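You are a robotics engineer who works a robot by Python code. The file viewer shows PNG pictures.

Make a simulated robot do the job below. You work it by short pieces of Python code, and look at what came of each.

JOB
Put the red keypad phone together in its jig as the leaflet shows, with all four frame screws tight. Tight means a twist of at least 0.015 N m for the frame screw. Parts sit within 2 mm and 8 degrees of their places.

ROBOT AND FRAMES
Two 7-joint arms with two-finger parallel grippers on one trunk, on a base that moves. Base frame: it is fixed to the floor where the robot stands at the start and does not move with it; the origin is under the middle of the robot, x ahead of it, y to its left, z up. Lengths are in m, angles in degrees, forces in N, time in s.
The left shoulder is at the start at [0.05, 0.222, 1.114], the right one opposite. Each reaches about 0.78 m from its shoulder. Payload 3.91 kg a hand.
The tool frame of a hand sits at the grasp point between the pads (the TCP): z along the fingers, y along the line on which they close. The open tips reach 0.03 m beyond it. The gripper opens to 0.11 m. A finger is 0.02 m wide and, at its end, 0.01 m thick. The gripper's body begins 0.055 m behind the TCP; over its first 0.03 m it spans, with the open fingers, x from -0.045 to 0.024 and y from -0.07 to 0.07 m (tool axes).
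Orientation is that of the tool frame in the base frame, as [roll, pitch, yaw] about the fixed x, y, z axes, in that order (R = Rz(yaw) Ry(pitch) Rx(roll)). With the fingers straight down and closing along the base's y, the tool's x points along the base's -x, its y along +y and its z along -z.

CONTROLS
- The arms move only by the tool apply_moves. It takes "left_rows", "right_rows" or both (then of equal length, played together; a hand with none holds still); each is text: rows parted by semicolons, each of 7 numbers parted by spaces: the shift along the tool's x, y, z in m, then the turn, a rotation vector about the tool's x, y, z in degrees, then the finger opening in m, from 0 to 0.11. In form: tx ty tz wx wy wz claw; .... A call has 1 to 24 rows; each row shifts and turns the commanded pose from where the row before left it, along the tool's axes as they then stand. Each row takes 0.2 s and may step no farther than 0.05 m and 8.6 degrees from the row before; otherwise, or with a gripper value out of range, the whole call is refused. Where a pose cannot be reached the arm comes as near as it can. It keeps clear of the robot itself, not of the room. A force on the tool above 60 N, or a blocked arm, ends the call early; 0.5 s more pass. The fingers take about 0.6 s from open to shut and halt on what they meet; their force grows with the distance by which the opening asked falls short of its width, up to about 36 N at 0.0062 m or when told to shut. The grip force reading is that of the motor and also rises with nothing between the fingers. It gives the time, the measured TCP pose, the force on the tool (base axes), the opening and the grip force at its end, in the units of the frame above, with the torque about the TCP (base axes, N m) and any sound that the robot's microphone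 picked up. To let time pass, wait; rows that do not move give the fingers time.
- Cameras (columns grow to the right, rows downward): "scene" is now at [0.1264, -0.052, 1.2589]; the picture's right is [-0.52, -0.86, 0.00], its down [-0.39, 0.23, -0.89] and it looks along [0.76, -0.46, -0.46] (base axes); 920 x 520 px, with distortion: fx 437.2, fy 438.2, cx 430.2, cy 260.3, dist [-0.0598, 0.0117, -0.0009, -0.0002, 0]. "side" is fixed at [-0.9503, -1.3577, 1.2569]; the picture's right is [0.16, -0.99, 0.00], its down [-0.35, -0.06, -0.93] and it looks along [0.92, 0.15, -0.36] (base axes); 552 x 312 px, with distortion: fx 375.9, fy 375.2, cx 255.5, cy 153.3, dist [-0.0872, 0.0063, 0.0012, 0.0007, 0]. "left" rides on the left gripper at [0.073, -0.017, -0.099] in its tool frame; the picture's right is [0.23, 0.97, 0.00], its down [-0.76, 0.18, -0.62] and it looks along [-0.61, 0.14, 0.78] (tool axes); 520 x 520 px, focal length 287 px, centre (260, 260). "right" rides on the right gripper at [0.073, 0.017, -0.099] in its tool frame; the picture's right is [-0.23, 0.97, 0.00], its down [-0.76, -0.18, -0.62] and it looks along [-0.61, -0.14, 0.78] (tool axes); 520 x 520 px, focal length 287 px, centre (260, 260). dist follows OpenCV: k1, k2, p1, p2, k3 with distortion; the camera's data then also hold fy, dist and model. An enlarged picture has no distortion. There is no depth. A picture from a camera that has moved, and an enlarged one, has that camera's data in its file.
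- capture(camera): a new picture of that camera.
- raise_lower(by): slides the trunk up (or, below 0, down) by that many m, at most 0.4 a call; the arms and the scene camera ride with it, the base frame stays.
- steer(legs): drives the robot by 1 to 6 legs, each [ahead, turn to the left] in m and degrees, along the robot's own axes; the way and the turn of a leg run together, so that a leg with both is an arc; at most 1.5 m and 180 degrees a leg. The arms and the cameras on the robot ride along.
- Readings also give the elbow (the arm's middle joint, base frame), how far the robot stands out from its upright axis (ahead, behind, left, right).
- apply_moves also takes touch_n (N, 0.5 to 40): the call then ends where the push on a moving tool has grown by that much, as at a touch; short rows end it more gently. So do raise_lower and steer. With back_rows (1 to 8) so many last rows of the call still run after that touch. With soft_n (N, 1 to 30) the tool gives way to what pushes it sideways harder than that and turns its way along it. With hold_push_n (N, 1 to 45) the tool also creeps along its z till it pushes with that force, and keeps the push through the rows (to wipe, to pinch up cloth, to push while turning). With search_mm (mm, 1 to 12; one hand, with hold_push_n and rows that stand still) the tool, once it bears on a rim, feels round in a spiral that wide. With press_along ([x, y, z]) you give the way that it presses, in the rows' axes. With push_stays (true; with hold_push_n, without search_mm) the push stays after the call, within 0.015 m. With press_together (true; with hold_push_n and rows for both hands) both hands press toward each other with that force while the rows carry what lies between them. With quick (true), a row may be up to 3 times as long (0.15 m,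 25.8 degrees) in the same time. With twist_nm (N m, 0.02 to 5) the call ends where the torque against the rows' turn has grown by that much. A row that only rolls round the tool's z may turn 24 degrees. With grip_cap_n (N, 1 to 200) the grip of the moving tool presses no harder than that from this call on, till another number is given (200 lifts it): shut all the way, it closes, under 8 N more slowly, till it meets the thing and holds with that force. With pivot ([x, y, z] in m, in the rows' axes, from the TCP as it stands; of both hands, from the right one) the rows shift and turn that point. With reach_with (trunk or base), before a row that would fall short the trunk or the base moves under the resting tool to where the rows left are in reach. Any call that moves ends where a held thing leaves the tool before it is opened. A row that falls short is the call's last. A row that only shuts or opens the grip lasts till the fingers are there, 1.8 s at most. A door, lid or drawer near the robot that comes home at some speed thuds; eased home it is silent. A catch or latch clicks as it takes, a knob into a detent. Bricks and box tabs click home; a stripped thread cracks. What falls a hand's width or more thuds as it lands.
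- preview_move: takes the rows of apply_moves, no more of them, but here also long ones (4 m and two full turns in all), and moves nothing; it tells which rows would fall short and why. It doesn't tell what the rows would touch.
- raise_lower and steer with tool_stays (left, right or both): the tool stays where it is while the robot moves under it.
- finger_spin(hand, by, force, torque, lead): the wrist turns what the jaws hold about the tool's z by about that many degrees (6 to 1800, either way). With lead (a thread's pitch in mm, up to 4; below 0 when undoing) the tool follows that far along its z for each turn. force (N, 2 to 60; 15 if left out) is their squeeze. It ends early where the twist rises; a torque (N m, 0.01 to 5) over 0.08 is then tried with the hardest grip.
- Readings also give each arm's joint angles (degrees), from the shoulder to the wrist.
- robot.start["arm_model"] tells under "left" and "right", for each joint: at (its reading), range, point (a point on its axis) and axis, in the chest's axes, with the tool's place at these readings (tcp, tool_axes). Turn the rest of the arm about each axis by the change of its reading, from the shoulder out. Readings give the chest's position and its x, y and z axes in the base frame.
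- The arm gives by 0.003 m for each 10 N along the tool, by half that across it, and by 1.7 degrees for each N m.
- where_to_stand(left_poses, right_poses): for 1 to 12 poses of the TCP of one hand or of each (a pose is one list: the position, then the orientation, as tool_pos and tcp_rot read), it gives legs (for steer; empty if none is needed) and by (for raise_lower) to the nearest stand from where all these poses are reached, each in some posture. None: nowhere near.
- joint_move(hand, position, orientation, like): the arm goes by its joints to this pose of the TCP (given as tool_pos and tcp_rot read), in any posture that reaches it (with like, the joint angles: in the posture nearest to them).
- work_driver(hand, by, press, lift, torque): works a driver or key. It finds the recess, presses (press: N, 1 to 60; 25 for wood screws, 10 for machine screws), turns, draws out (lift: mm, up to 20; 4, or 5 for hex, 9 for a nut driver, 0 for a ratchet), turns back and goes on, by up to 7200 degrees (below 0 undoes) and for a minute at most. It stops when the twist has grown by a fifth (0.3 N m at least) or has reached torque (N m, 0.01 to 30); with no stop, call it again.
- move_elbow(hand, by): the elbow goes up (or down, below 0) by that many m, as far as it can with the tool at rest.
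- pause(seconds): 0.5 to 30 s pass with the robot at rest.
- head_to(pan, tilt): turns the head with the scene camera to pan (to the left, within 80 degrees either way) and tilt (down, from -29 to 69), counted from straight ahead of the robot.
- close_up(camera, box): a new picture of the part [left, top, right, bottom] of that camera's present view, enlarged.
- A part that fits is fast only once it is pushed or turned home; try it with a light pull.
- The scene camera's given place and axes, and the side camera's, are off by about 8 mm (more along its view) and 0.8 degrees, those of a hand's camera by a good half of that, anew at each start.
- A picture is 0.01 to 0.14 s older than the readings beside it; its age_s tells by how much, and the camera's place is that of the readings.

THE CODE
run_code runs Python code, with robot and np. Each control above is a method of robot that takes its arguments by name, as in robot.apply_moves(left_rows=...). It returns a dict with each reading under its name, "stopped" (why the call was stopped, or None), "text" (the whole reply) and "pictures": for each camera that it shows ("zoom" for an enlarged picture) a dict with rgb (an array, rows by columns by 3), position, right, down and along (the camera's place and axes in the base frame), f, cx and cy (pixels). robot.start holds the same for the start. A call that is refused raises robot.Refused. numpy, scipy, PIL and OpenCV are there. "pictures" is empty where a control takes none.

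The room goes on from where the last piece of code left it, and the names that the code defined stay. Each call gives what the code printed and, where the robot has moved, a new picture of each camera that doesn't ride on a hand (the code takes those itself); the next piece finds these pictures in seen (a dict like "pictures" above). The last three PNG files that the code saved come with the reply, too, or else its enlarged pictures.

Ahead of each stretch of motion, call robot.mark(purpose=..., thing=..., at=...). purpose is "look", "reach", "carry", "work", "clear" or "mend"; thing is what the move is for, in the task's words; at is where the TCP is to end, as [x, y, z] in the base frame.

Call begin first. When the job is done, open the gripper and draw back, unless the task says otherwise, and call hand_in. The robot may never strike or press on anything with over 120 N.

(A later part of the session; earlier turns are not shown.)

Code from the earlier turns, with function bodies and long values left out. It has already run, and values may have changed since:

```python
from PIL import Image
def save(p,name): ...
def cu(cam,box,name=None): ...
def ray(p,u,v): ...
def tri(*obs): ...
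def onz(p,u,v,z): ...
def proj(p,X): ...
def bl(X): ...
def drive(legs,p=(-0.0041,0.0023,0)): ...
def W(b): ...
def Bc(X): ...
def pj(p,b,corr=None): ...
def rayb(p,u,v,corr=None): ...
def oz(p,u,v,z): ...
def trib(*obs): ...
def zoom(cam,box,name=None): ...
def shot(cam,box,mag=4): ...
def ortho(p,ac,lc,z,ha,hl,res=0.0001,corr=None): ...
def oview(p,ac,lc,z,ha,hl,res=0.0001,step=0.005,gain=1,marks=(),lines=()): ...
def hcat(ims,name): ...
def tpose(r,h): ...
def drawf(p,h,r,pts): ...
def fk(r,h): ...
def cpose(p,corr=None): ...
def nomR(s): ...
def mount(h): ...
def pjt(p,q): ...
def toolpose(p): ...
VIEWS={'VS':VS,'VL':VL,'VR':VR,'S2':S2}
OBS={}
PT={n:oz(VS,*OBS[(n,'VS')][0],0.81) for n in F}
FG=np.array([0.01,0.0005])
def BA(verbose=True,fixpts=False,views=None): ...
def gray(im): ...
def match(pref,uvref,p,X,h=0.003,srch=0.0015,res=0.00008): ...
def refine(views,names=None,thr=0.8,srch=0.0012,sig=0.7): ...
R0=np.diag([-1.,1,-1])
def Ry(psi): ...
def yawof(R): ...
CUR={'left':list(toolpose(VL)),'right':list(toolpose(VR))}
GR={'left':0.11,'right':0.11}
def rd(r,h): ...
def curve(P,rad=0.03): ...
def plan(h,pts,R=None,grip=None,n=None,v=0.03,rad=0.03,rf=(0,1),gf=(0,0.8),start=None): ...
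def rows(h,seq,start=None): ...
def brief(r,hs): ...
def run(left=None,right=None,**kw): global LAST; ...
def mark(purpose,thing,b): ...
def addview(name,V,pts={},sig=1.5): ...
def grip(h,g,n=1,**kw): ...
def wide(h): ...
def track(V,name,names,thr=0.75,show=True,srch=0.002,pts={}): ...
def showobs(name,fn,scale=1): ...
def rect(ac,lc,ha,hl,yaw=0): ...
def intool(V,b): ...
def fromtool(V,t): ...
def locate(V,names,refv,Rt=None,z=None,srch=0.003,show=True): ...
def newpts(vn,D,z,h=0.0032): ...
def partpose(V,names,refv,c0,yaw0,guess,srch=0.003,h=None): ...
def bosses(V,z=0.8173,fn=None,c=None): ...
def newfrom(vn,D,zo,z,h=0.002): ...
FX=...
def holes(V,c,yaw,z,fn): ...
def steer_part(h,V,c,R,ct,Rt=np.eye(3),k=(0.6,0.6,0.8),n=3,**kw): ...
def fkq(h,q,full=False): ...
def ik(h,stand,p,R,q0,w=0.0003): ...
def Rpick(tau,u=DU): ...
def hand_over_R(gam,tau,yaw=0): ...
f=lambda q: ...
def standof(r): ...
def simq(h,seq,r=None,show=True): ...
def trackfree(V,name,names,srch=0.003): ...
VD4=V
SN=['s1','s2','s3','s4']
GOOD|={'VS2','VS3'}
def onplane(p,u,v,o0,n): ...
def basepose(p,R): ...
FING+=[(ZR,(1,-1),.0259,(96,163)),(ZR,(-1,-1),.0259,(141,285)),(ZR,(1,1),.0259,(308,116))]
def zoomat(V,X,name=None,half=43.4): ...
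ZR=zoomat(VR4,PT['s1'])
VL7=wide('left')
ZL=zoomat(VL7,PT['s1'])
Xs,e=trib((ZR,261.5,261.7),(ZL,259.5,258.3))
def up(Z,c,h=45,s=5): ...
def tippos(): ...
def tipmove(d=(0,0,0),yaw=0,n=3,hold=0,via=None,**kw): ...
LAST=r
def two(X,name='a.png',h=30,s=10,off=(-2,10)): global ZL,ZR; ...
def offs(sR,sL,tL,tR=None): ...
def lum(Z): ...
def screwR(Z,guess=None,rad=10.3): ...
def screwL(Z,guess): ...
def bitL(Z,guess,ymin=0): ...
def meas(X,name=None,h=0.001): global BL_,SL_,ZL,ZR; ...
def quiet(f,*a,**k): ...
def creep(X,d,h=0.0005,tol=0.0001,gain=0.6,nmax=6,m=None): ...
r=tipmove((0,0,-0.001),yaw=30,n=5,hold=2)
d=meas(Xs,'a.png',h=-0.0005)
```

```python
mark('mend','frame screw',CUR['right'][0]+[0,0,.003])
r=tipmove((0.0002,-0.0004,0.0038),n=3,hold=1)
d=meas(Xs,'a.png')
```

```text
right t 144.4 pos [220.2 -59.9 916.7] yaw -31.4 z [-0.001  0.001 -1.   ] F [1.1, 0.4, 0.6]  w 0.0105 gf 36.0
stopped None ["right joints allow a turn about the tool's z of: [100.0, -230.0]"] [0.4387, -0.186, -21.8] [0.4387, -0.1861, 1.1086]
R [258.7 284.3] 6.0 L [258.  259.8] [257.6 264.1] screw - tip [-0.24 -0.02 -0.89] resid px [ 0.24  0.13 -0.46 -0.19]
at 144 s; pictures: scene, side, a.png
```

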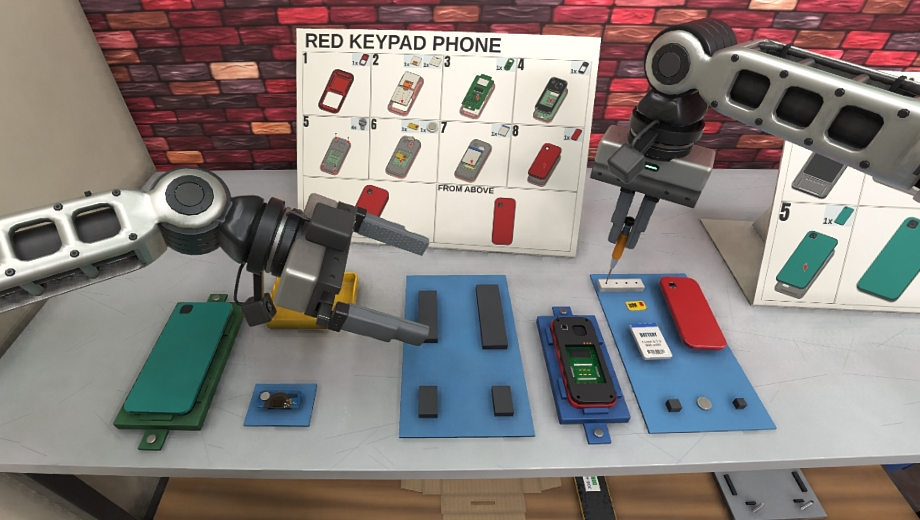

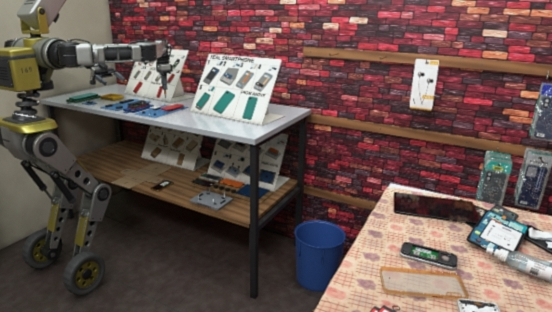

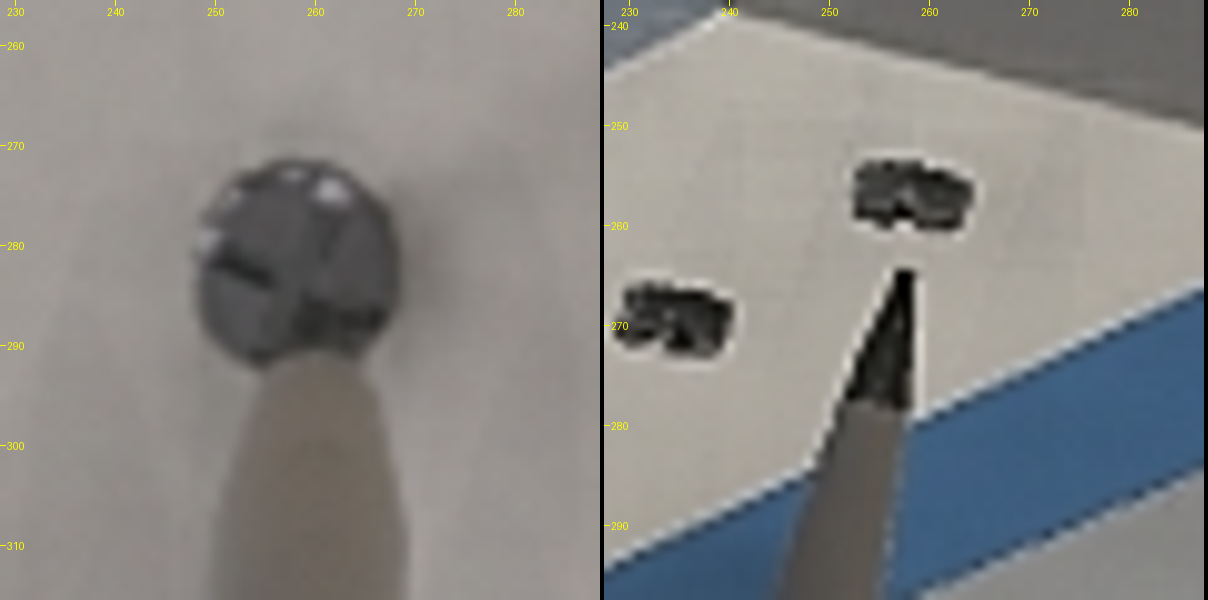

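```python
d=creep(Xs,d,tol=0.00013,gain=0.8,nmax=4)
mark('work','frame screw',CUR['right'][0]-[0,0,.002])
r=tipmove((0,0,d[2]-0.0024),n=3,hold=2)
d=meas(Xs,'a.png',h=-0.0005)
```

```text
cmd [-0.19 -0.02 -0.31] F [0.2, -0.3, -0.6] | R [261.7 283.2] 5.8 L [258.6 258.4] [256.2 264.9] screw - tip [ 0.02  0.2  -1.34] resid px [ 0.19  0.1  -0.36 -0.14]
cmd [ 0.02  0.16 -0.67] F [-0.2, -0.3, -0.2] | R [261.6 287.7] 6.2 L [258.7 258.8] [257.1 260.4] screw - tip [ 0.17  0.07 -0.38] resid px [ 0.17  0.09 -0.32 -0.13]
cmd [0.13 0.06 0.  ] F [0.5, 0.2, -0.7] | R [260.7 287.6] 6.1 L [259.  258.6] [257.8 259.6] screw - tip [ 0.07  0.04 -0.25] resid px [ 0.3   0.17 -0.58 -0.23]
right t 147.0 pos [220.7 -60.5 915. ] yaw -31.4 z [ 0.  0. -1.] F [-0.3, 0.3, 3.8] [-0.66, -0.12, 3.74] w 0.0105 gf 35.7
stopped None ["right joints allow a turn about the tool's z of: [100.0, -230.0]"] [0.4387, -0.186, -21.8] [0.4382, -0.1858, 1.1087]
R [259.8 289. ] 5.9 L [260.  258.2] [259.7 256.4] screw - tip [-0.02  0.01  0.33] resid px [ 0.36  0.2  -0.69 -0.28]
at 147 s; pictures: scene, side, a.png
```

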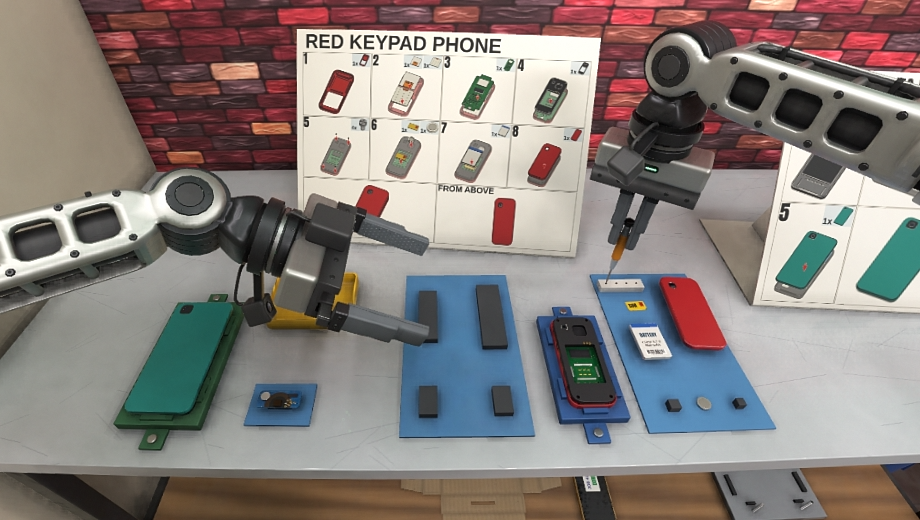

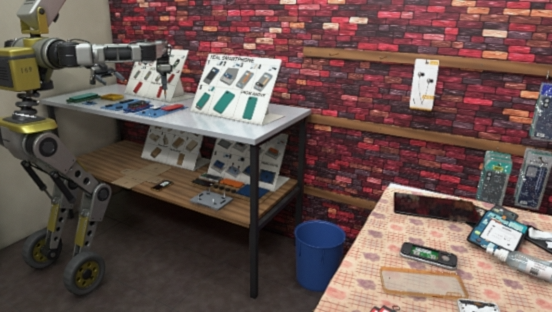

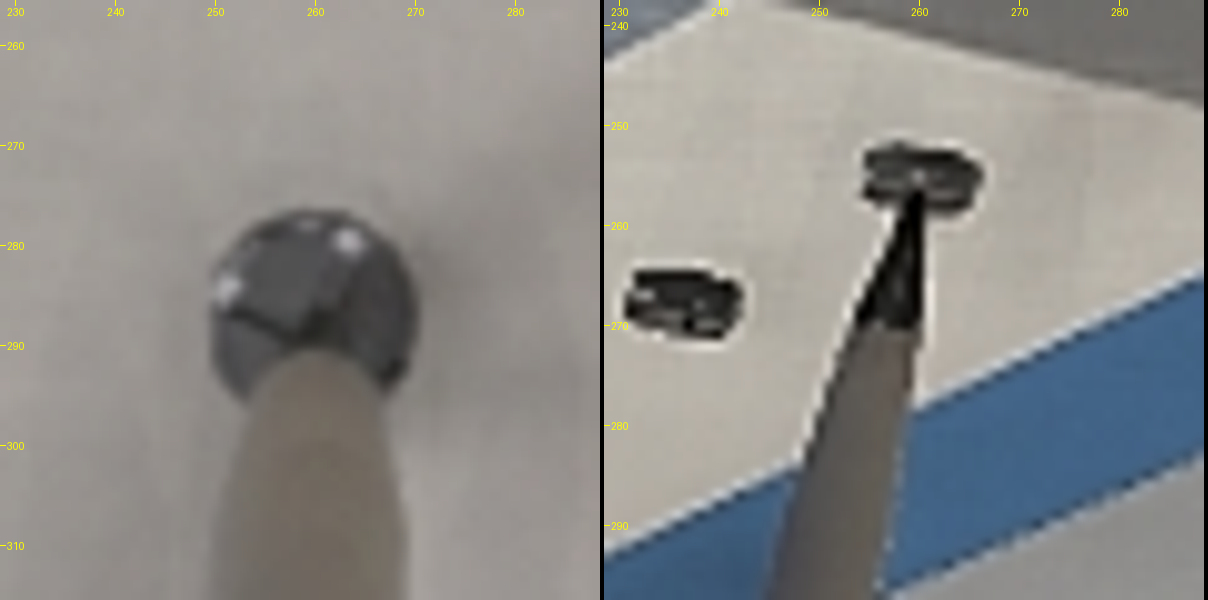

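```python
r=tipmove((0,0,-0.0018),n=2,hold=3)
d=meas(Xs,'b.png',h=-0.0005)
r=tipmove((0,0,0.0095),n=7,hold=0)
two(Xs,'a.png',h=40,s=7,off=(-3,15))
```

```text
right t 148.1 pos [220.6 -60.4 915. ] yaw -31.4 z [ 0.  0. -1.] F [-1.1, -0.1, 7.5] [-0.59, -0.16, 7.05] w 0.0105 gf 36.1
stopped None ["right joints allow a turn about the tool's z of: [100.0, -230.0]"] [0.4387, -0.186, -21.8] [0.4394, -0.1845, 1.1097]
R [260.2 289.4] 6.3 L [260.9 257.6] [260.7 255.7] screw - tip [0.02 0.02 0.37] resid px [ 0.26  0.14 -0.5  -0.2 ]
right t 149.8 pos [220.1 -60.8 922. ] yaw -31.4 z [-0.001  0.001 -1.   ] F [-0.2, 0.5, 0.4]  w 0.0105 gf 36.2
stopped None ["right joints allow a turn about the tool's z of: [100.0, -230.0]"] [0.4387, -0.186, -21.8] [0.4399, -0.1849, 1.1097]
at 150 s; pictures: scene, side, b.png, a.png
```

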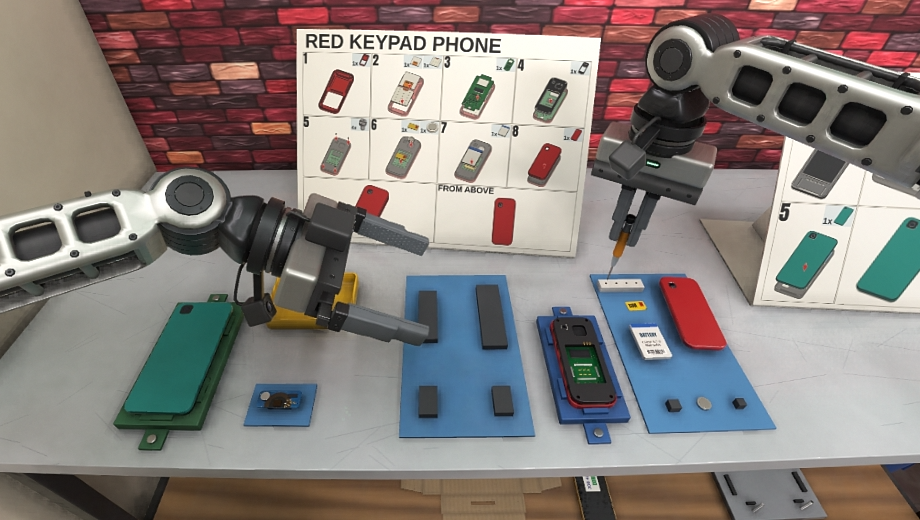

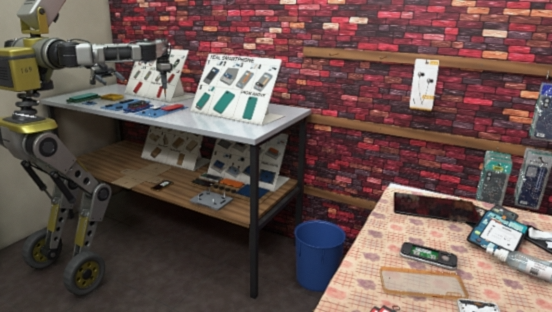

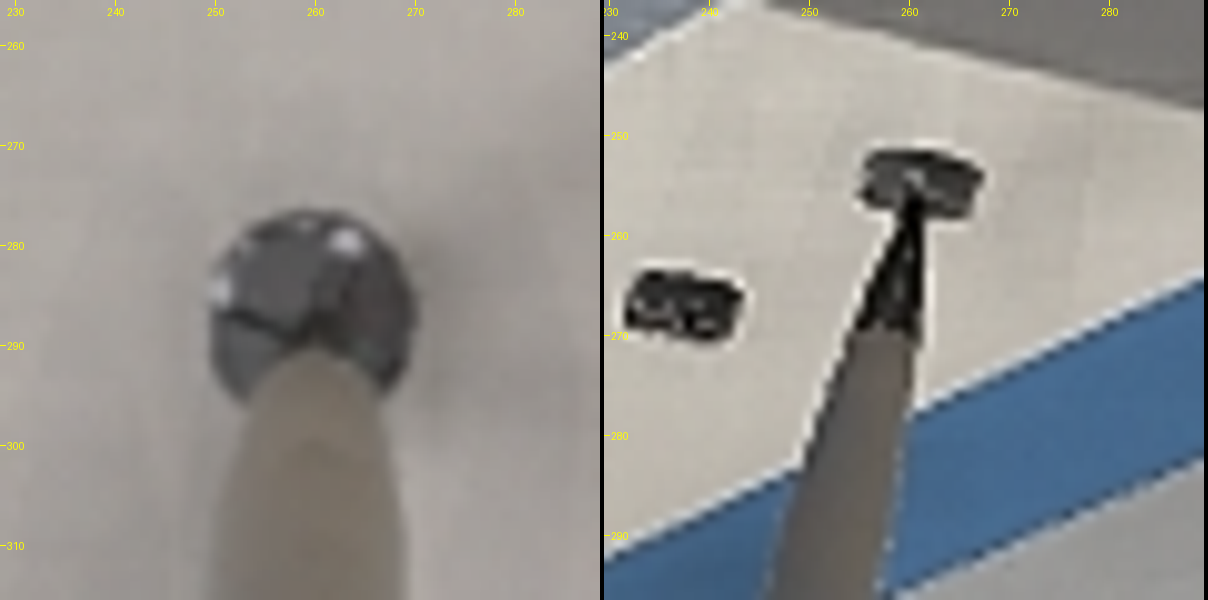

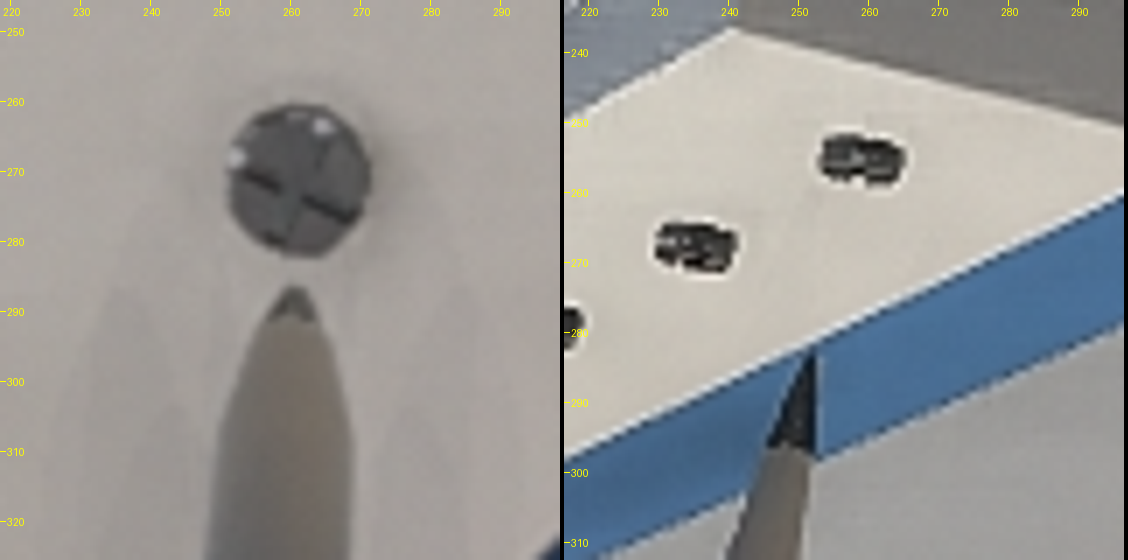

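```python
mark('work','frame screw',CUR['right'][0]-[0,0,.007])
d=meas(Xs,h=0.005)
quiet(tipmove,d+[0,0,0.0008],n=3,hold=1);d=meas(Xs)
d=creep(Xs,d,tol=0.0002,gain=0.8,nmax=3)
r=quiet(tipmove,(0,0,d[2]-0.0018),n=2,hold=1);d=meas(Xs,h=-0.0003);print(r['right_wrist_force'])
strip=[up(ZR,(260,289),18,6)];strip2=[up(ZL,SL_+[0,4],18,6)]
for i in range(6):
    r=quiet(tipmove,np.r_[d[:2]*0.7,0],yaw=15,n=3,hold=1);print(i,r['right_wrist_force'],end=' ');d=meas(Xs,h=-0.0003)
    strip.append(up(ZR,(260,289),18,6));strip2.append(up(ZL,SL_+[0,4],18,6))
    if d[2]>0.00055 or np.linalg.norm(d[:2])>0.0009:break
hcat(strip,'a.png');hcat(strip2,'b.png')
```

```text
R [261.5 273.2] 6.1 L [258.8 258. ] [252.  282.6] screw - tip [ 0.09 -0.07 -5.22] resid px [ 0.19  0.1  -0.36 -0.15]
R [260.7 284.7] 5.8 L [259.1 258.6] [257.  263.6] screw - tip [ 0.03  0.06 -1.1 ] resid px [ 0.32  0.17 -0.6  -0.25]
cmd [ 0.02  0.05 -0.48] F [-0.1, 0.9, 0.2] | R [260.5 288.6] 6.4 L [259.1 258.6] [258.4 258.1] screw - tip [0.06 0.03 0.07] resid px [ 0.28  0.15 -0.53 -0.21]
R [260.2 289.6] 6.0 L [259.3 258. ] [259.2 256.4] screw - tip [ 0.04 -0.02  0.31] resid px [ 0.18  0.1  -0.33 -0.13]
[0.0, 0.4, 1.6]
0 [1.2, 0.0, 2.4] R [255.3 290.4] 5.7 L [259.6 258.6] [260.7 256.6] screw - tip [-0.12 -0.59  0.25] resid px [ 0.3   0.31 -0.71 -0.36]
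1 [0.2, 0.1, 2.3] R [252.3 289.9] 6.1 L [259.5 258.3] [261.  255.9] screw - tip [-0.1  -0.95  0.25] resid px [ 0.26  0.47 -0.86 -0.51]
at 154 s; pictures: scene, side, a.png, b.png
```

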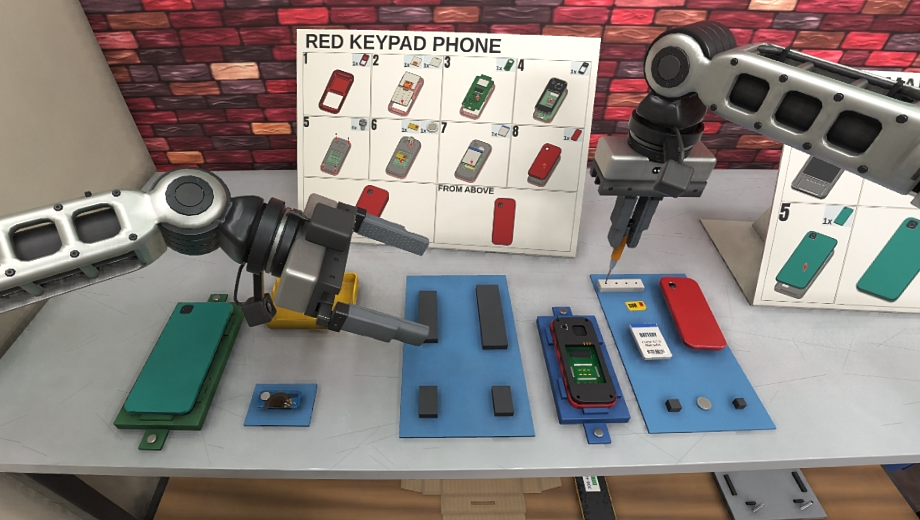

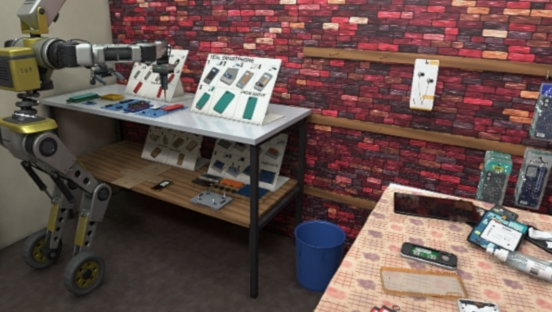

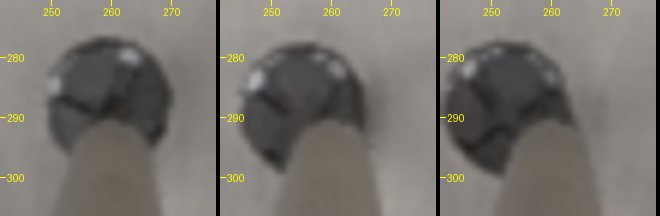

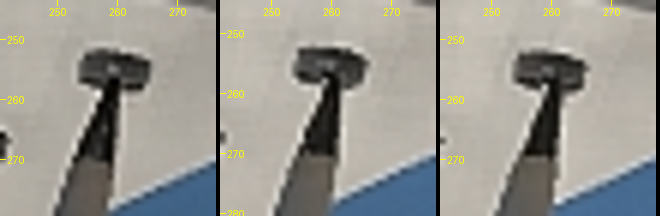

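```python
ql=np.array(LAST['left_joint angles'])
for hd in(-35,-45,-55):
    S=(-.3275,.1735,1.11,hd);q=np.array([100,40,-100,70,100,-70,60.])
    for p in[(0.22,-0.111,0.842),(0.22,-0.069,0.842),(0.146,0.016,0.855),(0.043,-0.019,0.855),(0.043,0.016,0.855)]:
        q,e,Pj=ik('left',S,p,Ry(-90),q);print(hd,p,round(e,4),q.round(0),Pj[3].round(2))
hcat([up(VD4,(1535,80),70,4),up(VD4,(1680,350),110,3)],'a.png')
Z=zoomat(VL7,np.array([0.136,0.018,0.823]));Image.fromarray(Z['rgb'][::-1,::-1]).resize((1040,1040),Image.BICUBIC).save('b.png')
```

```text
-35 (0.22, -0.111, 0.842) 0.0001 [  84.   -5. -102.   19.   99.  -81.  -31.] [0.05 0.12 1.08]
-35 (0.22, -0.069, 0.842) 0.0 [  87.   11. -103.   47.   97.  -78.  -20.] [0.1  0.19 1.09]
-35 (0.146, 0.016, 0.855) 0.0 [  92.   33. -105.   91.   92.  -76.    2.] [0.14 0.3  1.11]
-35 (0.043, -0.019, 0.855) 0.0 [  92.   23. -105.  100.   89.  -76.   22.] [0.13 0.25 1.12]
-35 (0.043, 0.016, 0.855) 0.0 [  93.   30. -106.  108.   88.  -76.   23.] [0.14 0.28 1.12]
-45 (0.22, -0.111, 0.842) 0.0 [  88.   21. -104.   51.   98.  -77.  -15.] [0.13 0.16 1.09]
-45 (0.22, -0.069, 0.842) 0.0 [  89.   30. -105.   65.   96.  -76.  -11.] [0.15 0.2  1.1 ]
-45 (0.146, 0.016, 0.855) 0.0 [  94.   49. -107.  101.   89.  -75.    8.] [0.16 0.29 1.12]
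-45 (0.043, -0.019, 0.855) 0.0 [  93.   37. -106.  110.   87.  -76.   28.] [0.16 0.24 1.12]
-45 (0.043, 0.016, 0.855) 0.0 [  93.   44. -107.  118.   85.  -76.   29.] [0.16 0.27 1.12]
-55 (0.22, -0.111, 0.842) 0.0 [  90.   40. -106.   68.   96.  -75.   -7.] [0.17 0.16 1.1 ]
-55 (0.22, -0.069, 0.842) 0.0 [  92.   48. -108.   79.   94.  -74.   -5.] [0.18 0.21 1.11]
-55 (0.146, 0.016, 0.855) 0.0 [  95.   65. -109.  111.   87.  -76.   11.] [0.18 0.29 1.12]
-55 (0.043, -0.019, 0.855) 0.0 [  93.   52. -108.  120.   84.  -76.   33.] [0.18 0.23 1.12]
-55 (0.043, 0.016, 0.855) 0.0 [  94.   59. -109.  127.   82.  -76.   34.] [0.18 0.26 1.12]
at 154 s; pictures: a.png, b.png
```

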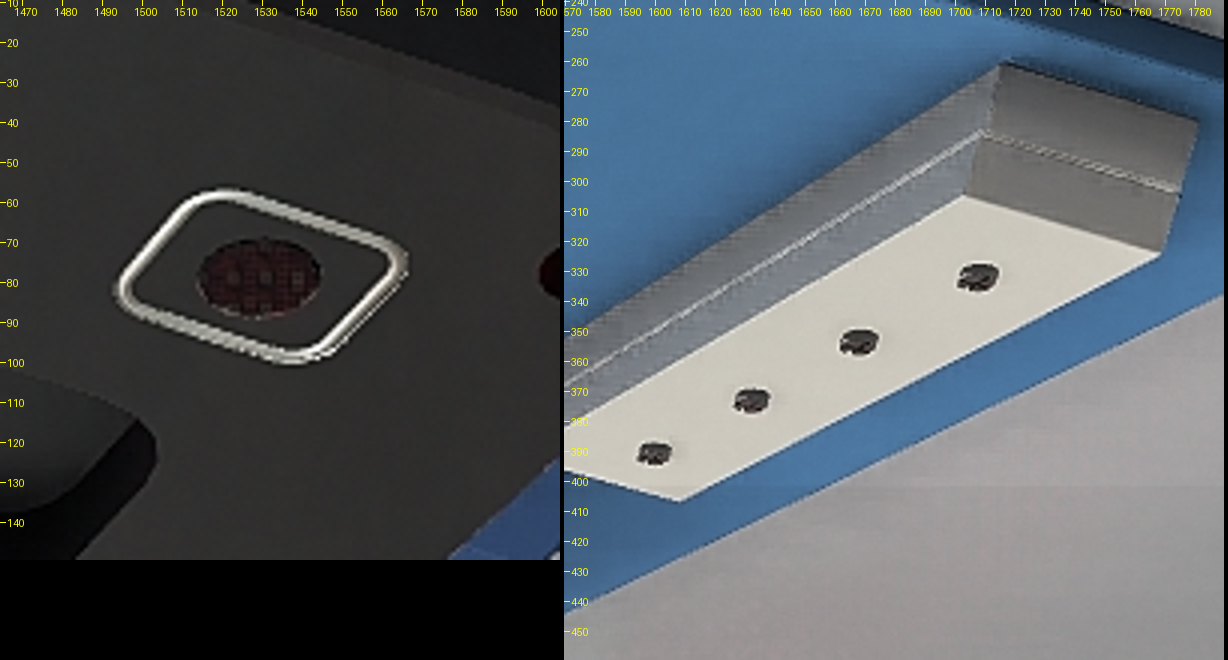

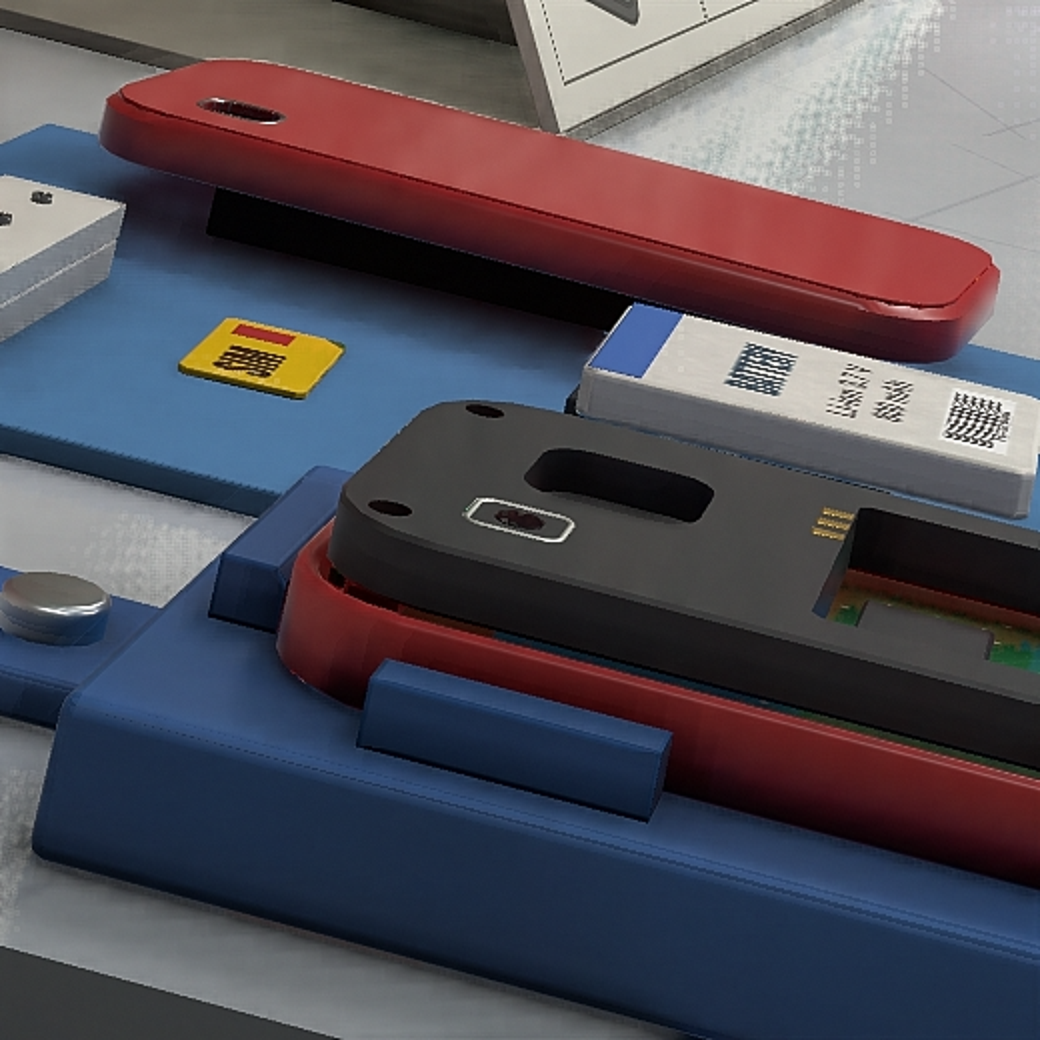

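```python
CUR['left']=list(rd(LAST,'left'));CUR['right']=list(rd(LAST,'right'));GR['left']=0.11
mark('reach','frame screw',[0.2196,-0.111,0.842])
pR=CUR['right'][0]
sR=plan('right',[pR+[0,0,0.05],np.array([0.07,-0.12,1.0])],R0,v=0.03,rad=0.03)
sL=plan('left',[np.array([0.16,0.33,0.93])],Ry(-45),0.012,n=15,gf=(0,0.6))
print(robot.preview_move(left_rows=rows('left',sL))['text']);o=simq('left',sL)
```

```text
every row is in reach
0.0 [ 74.  49. -86. 103. 130. -39. -61.] elbow [-0.071  0.607  1.055] wrist [0.11  0.384 1.023]
0.0 [ 82.  50. -92. 105. 123. -39. -48.] elbow [-0.07   0.61   1.079] wrist [0.107 0.385 1.042]
0.0 [ 90.  50. -98. 106. 115. -42. -32.] elbow [-0.066  0.609  1.105] wrist [0.107 0.382 1.065]
0.0 [  97.   48. -103.  105.  109.  -49.  -18.] elbow [-0.06   0.602  1.13 ] wrist [0.112 0.374 1.087]
0.0 [ 102.   44. -107.  102.  106.  -57.   -7.] elbow [-0.052  0.589  1.151] wrist [0.121 0.362 1.104]
0.0 [ 105.   40. -110.   98.  105.  -65.    0.] elbow [-0.042  0.572  1.167] wrist [0.134 0.349 1.115]
0.0 [ 107.   36. -112.   94.  105.  -72.    5.] elbow [-0.032  0.555  1.177] wrist [0.149 0.338 1.119]
0.0 [ 108.   33. -114.   90.  105.  -76.    8.] elbow [-0.026  0.542  1.183] wrist [0.16 0.33 1.12]
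0.0 [ 108.   33. -114.   90.  105.  -76.    8.] elbow [-0.026  0.542  1.183] wrist [0.16 0.33 1.12]
at 154 s; pictures: scene, side
```

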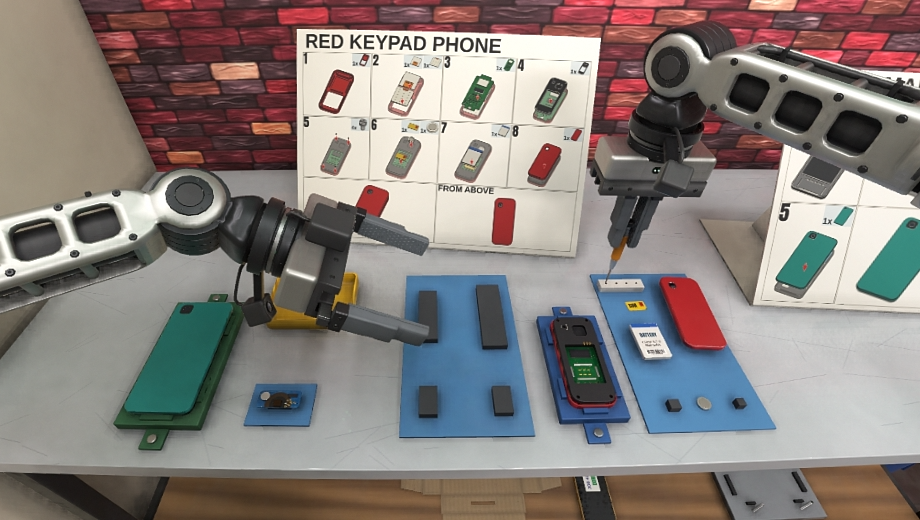

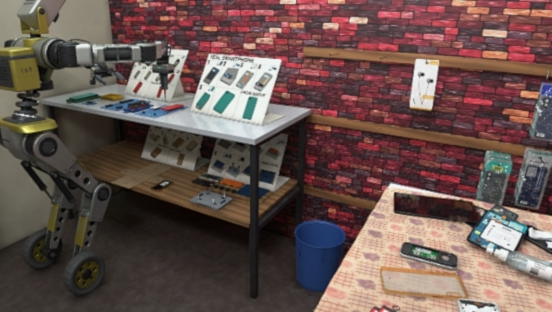

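```python
r=run(left=sL,right=sR)
r=robot.steer(legs=[[0,-45]]);LAST=r;brief(r,['left','right']);print(standof(r))
CUR['left']=list(rd(LAST,'left'));CUR['right']=list(rd(LAST,'right'))
RS=Ry(-90);GX=0.0068
T=np.r_[PT['s4'][:2],0.8098+0.031+0.007]-RS[:,0]*GX
seq=plan('left',[T+[0,0,0.035],T],RS,0.008,v=0.025,rad=0.025,gf=(0,0.01));seq+=[seq[-1]]
print(robot.preview_move(left_rows=rows('left',seq))['text'])
r=run(left=seq)
V=wide('left');GOOD|={'R4'};track(V,'L34',FX+SN,srch=0.003)
Image.fromarray(V['rgb'][::2,::2]).save('a.png')
Z=zoomat(V,PT['s4'],'b.png')
```

```text
left t 157.2 pos [159.4 329.7 928.2] yaw -44.8 z [-0.001 -0.009 -1.   ] F [0.1, 0.0, -0.1]  w 0.0122 gf 0.1
right t 157.2 pos [  70.9 -121.1  999.2] yaw 0.1 z [-0.007  0.002 -1.   ] F [-0.5, -0.9, 0.5]  w 0.0105 gf 36.6
stopped None ["left joints allow a turn about the tool's z of: [180.0, -170.0]", "right joints allow a turn about the tool's z of: [120.0, -210.0]"] [0.4387, -0.186, -21.8] [0.4391, -0.1855, 1.1168]
left t 159.7 pos [127.4 -62.5 929.8] yaw -90.1 z [-0.007  0.    -1.   ] F [-0.3, 0.4, 0.9]  w 0.0122 gf 0.0
right t 159.7 pos [-256.5 -317.2 1000.2] yaw -45.2 z [-0.005  0.005 -1.   ] F [0.5, 0.3, 0.0]  w 0.0105 gf 36.2
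stopped None [] [0.4407, -0.1863, -67.0] [0.4394, -0.1855, 1.1167]
(np.float64(-0.3269740826962648), np.float64(0.17383486199533227), np.float64(1.1167), np.float64(-45.517961673692255))
every row is in reach
left t 161.5 pos [ 217.6 -111.3  847.8] yaw -90.2 z [ 0.002  0.002 -1.   ] F [-0.4, -0.4, 0.7]  w 0.0076 gf 0.0
stopped None ["left joints allow a turn about the tool's z of: [150.0, -190.0]"] [0.4407, -0.1863, -67.0] [0.4391, -0.1858, 1.1198]
L34 7 rms 1.20 [] e [-0.    0.01 -0.  ] [0. 1. 1.]
FG [0.01   0.0007]
['battxt', 'simred', 'simtxt', 'mR_bl', 's1', 's2', 's3'] 
tool [ 217.21 -111.76  846.72] yaw -90.11 [ 0.0022  0.0014 -1.    ] vs aim [-2.36 -1.22 -1.08]
at 161 s; pictures: scene, side, a.png, b.png
```

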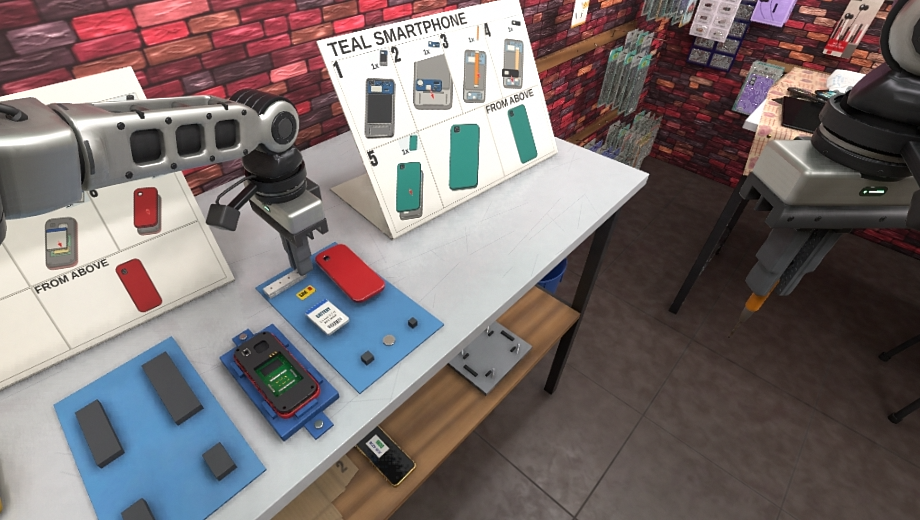

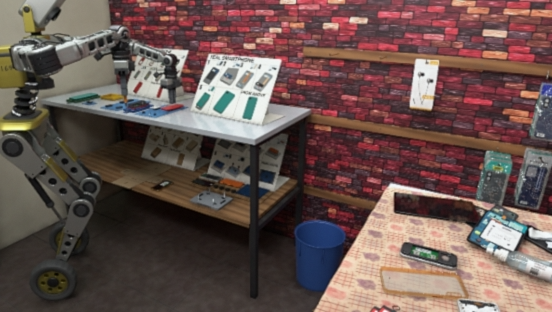

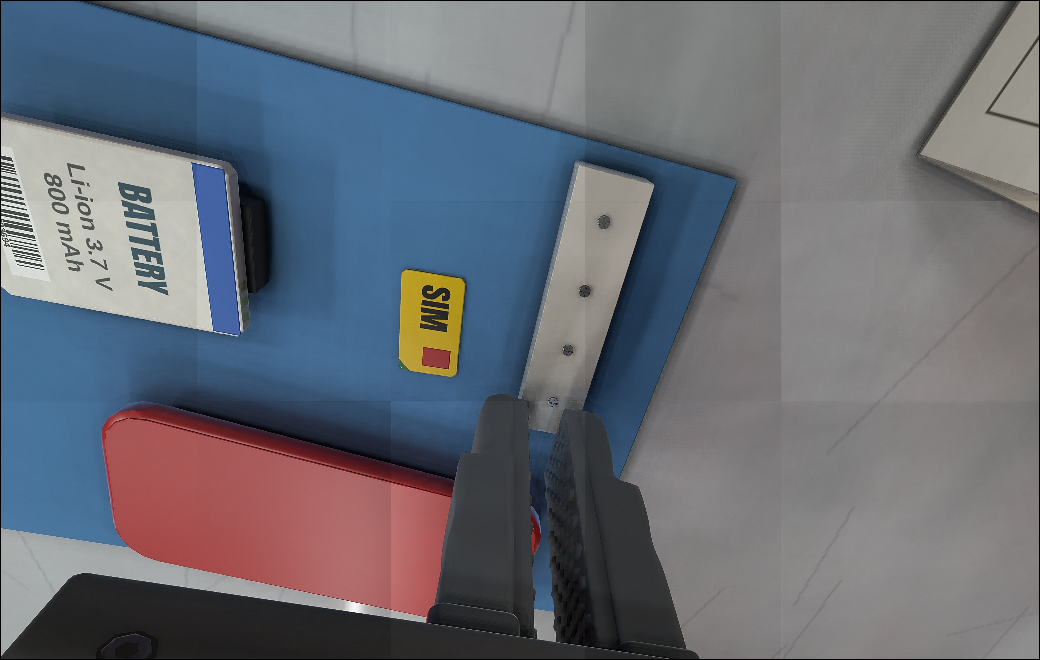

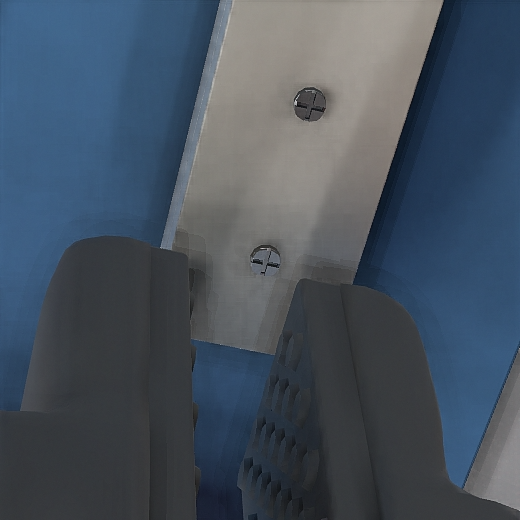

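```python
def tl(p,u,v,z):
    "point of pixel u,v on the tool plane z"
    t,R=mount(p['cam']);d=R@np.array([(u-p['cx'])/p['f'],(v-p['cy'])/p['f'],1]);return t+d*(z-t[2])/d[2]
FING+=[(Z,(1,-1),.0076,(189.5,251.5)),(Z,(1,1),.0076,(301,278)),(Z,(-1,1),.0076,(236.5,480))]
BA(False);Z['e']=V['e']
print(tl(Z,189.5,251.5,.03)*1000,tl(Z,301,278,.03)*1000,tl(Z,236.5,480,.03)*1000,FG)
print([ (PT[n]*1000).round(2) for n in SN],PT['mR_bl'])
hcat([up(Z,(265,262),30,8),up(Z,(310,105),30,8)],'a.png')
print(oz(Z,265,263,0.8108),oz(Z,310,106,0.8108),toolpose(V))
oview(V,0.2196,-0.083,0.8108,0.012,0.032,0.00005,step=0.002,marks=[PT[n] for n in SN]).save('b.png')
```

```text
[10.1606 -4.6655 30.    ] [ 9.8705  4.7785 30.    ] [-10.4956   4.5213  30.    ] [0.01   0.0008]
[array([219.74, -61.42, 810.93]), array([219.73, -75.61, 810.98]), array([219.74, -89.65, 810.94]), array([ 219.76, -103.67,  810.92])] [ 0.2475 -0.0487  0.8007]
[ 0.2201 -0.1039  0.8108] [ 0.2201 -0.0898  0.8108] (array([ 0.2174, -0.1117,  0.8466]), array([[ 0.0019,  1.    ,  0.002 ],
       [ 1.    , -0.0019,  0.0013],
       [ 0.0013,  0.002 , -1.    ]]))
at 161 s; pictures: a.png, b.png
```

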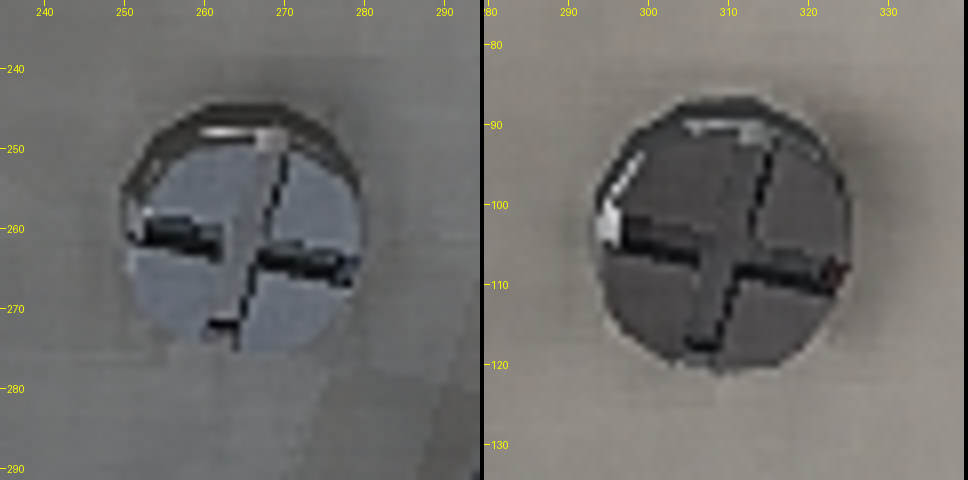

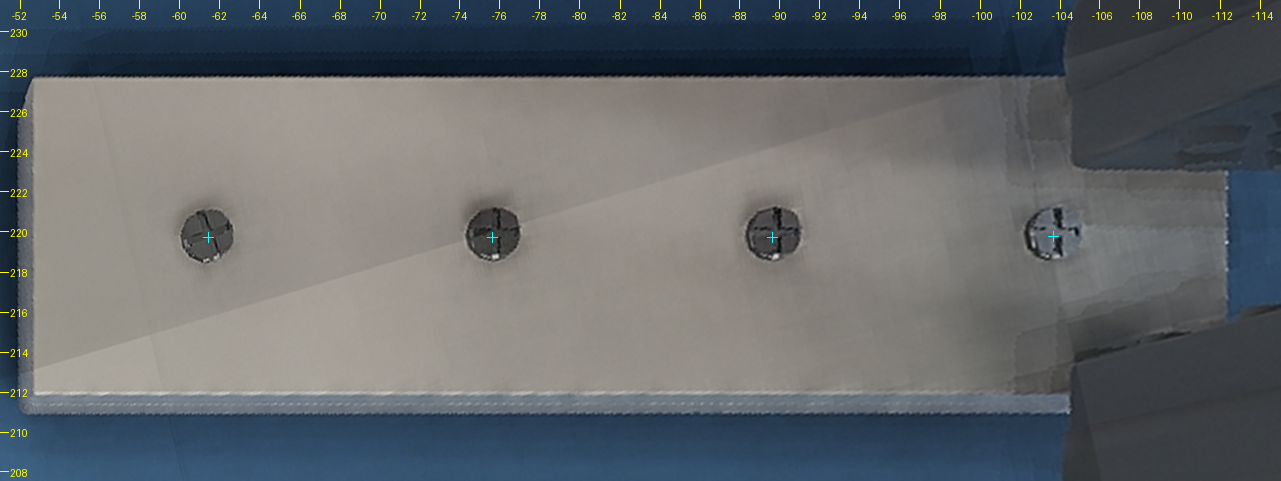

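```python
SC4={'s1':(0.2199,-0.0615),'s2':(0.21998,-0.0757),'s3':(0.2200,-0.0898),'s4':(0.2200,-0.10385)}
GOOD|={'L34'}
NV=[35]
def look(h,names,srch=0.002,show=True,box=None):
    V=wide(h) if box is None else shot(h,box,4);n='%s%d'%(h[0].upper(),NV[0]);NV[0]+=1
    track(V,n,names,srch=srch,show=False);q,Q=toolpose(V);ns=[k[0] for k in OBS if k[1]==n]
    e=np.array([np.linalg.norm(pj(V,PT[m])-OBS[(m,n)][0]) for m in ns])
    if show:print(n,len(ns),'marks rms %.1f'%np.sqrt((e**2).mean()),'tool',(q*1000).round(2),'yaw %.2f'%yawof(Q),Q[:,2].round(4),'vs aim',((q-CUR[h][0])*1000).round(2))
    V['obs']={m:OBS.pop((m,n)) for m in ns};VIEWS.pop(n)
    return V
def keepview(V,n):
    VIEWS[n]=V;GOOD.add(n)
    for m,o in V['obs'].items():OBS[(m,n)]=o
CUR['left']=list(toolpose(V))
T=np.r_[SC4['s4'],0.8420]-RS[:,0]*GX
seq=plan('left',[T],RS,n=3);r=run(left=seq+[seq[-1]])
HN=['battxt','simred','simtxt','mR_bl','s1','s2','s3']
V=look('left',HN);Z=zoomat(V,np.r_[SC4['s4'],0.8108]);print('screw in tool',intool(V,np.r_[SC4['s4'],0.8108])*1000)
up(Z,(260,270),100,5).save('a.png')
```

```text
left t 162.3 pos [ 220.  -108.9  843.5] yaw -90.1 z [ 0. -0. -1.] F [-1.6, 0.1, 0.4]  w 0.0076 gf 0.0
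stopped None ["left joints allow a turn about the tool's z of: [150.0, -190.0]"] [0.4407, -0.1863, -67.0] [0.4392, -0.1858, 1.1198]
L35 7 marks rms 0.6 tool [ 220.62 -110.12  842.34] yaw -90.02 [ 0.0016  0.0009 -1.    ] vs aim [0.62 0.53 0.34]
screw in tool [ 6.2449 -0.6712 31.5443]
at 162 s; pictures: scene, side, a.png
```

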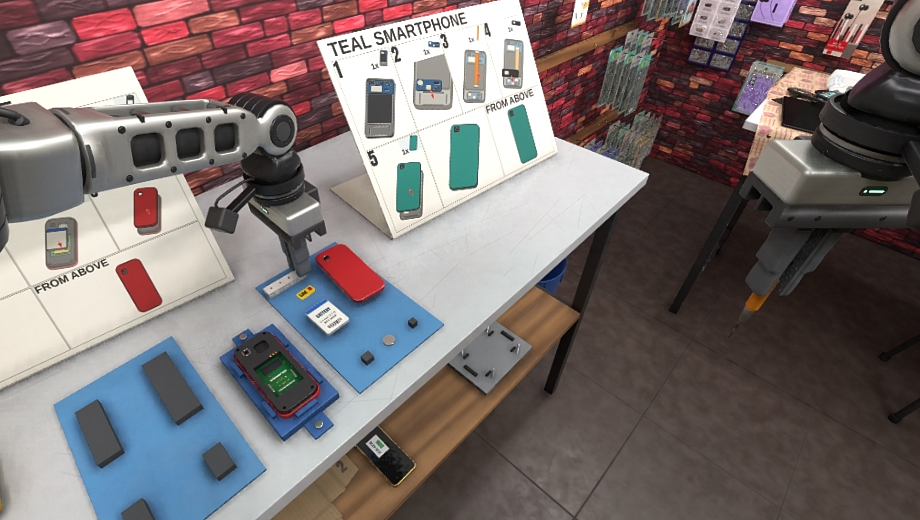

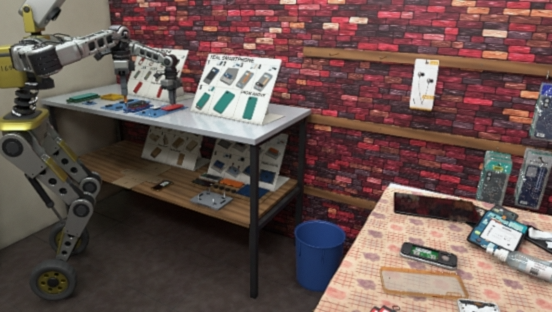

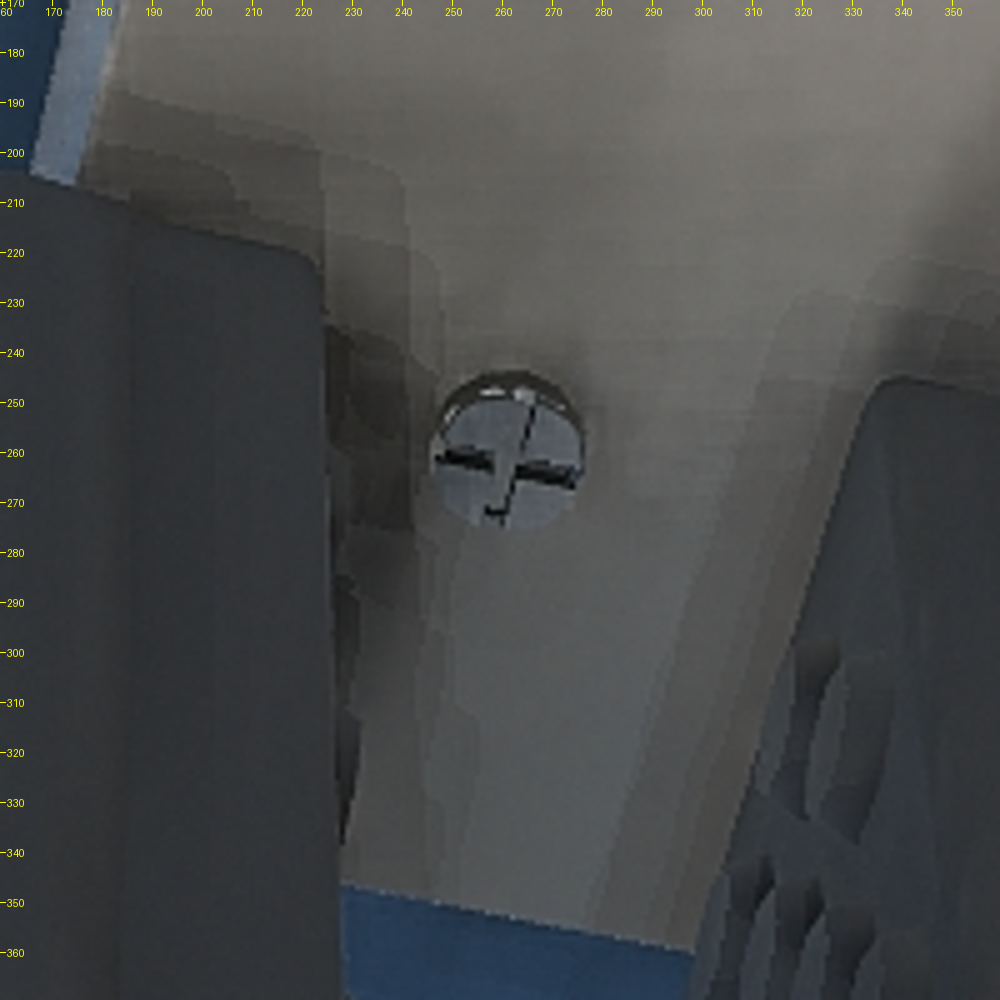

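```python
def nudge(h,d,n=2,hold=1,**kw):
    seq=plan(h,[CUR[h][0]+np.array(d)],n=n);return run(**{h:seq+[seq[-1]]*hold},**kw)
CUR['left']=list(toolpose(V))
r=nudge('left',[-0.00045,-0.0002,-0.0018],hold=2)
V=look('left',HN);Z=zoomat(V,np.r_[SC4['s4'],0.8108]);print('screw in tool',intool(V,np.r_[SC4['s4'],0.8108])*1000)
up(Z,(260,270),100,5).save('a.png')
```

```text
left t 163.2 pos [ 219.7 -109.8  841.6] yaw -90.1 z [ 0. -0. -1.] F [0.7, -0.5, 0.8] [0.95, 0.0, 1.45] w 0.0075 gf 0.1
stopped None ["left joints allow a turn about the tool's z of: [150.0, -190.0]"] [0.4407, -0.1863, -67.0] [0.4391, -0.1857, 1.1199]
L36 7 marks rms 0.7 tool [ 220.06 -109.77  841.06] yaw -89.98 [ 0.0021  0.0006 -1.    ] vs aim [-0.11  0.55  0.52]
screw in tool [ 5.9069 -0.1224 30.2648]
at 163 s; pictures: scene, side, a.png
```

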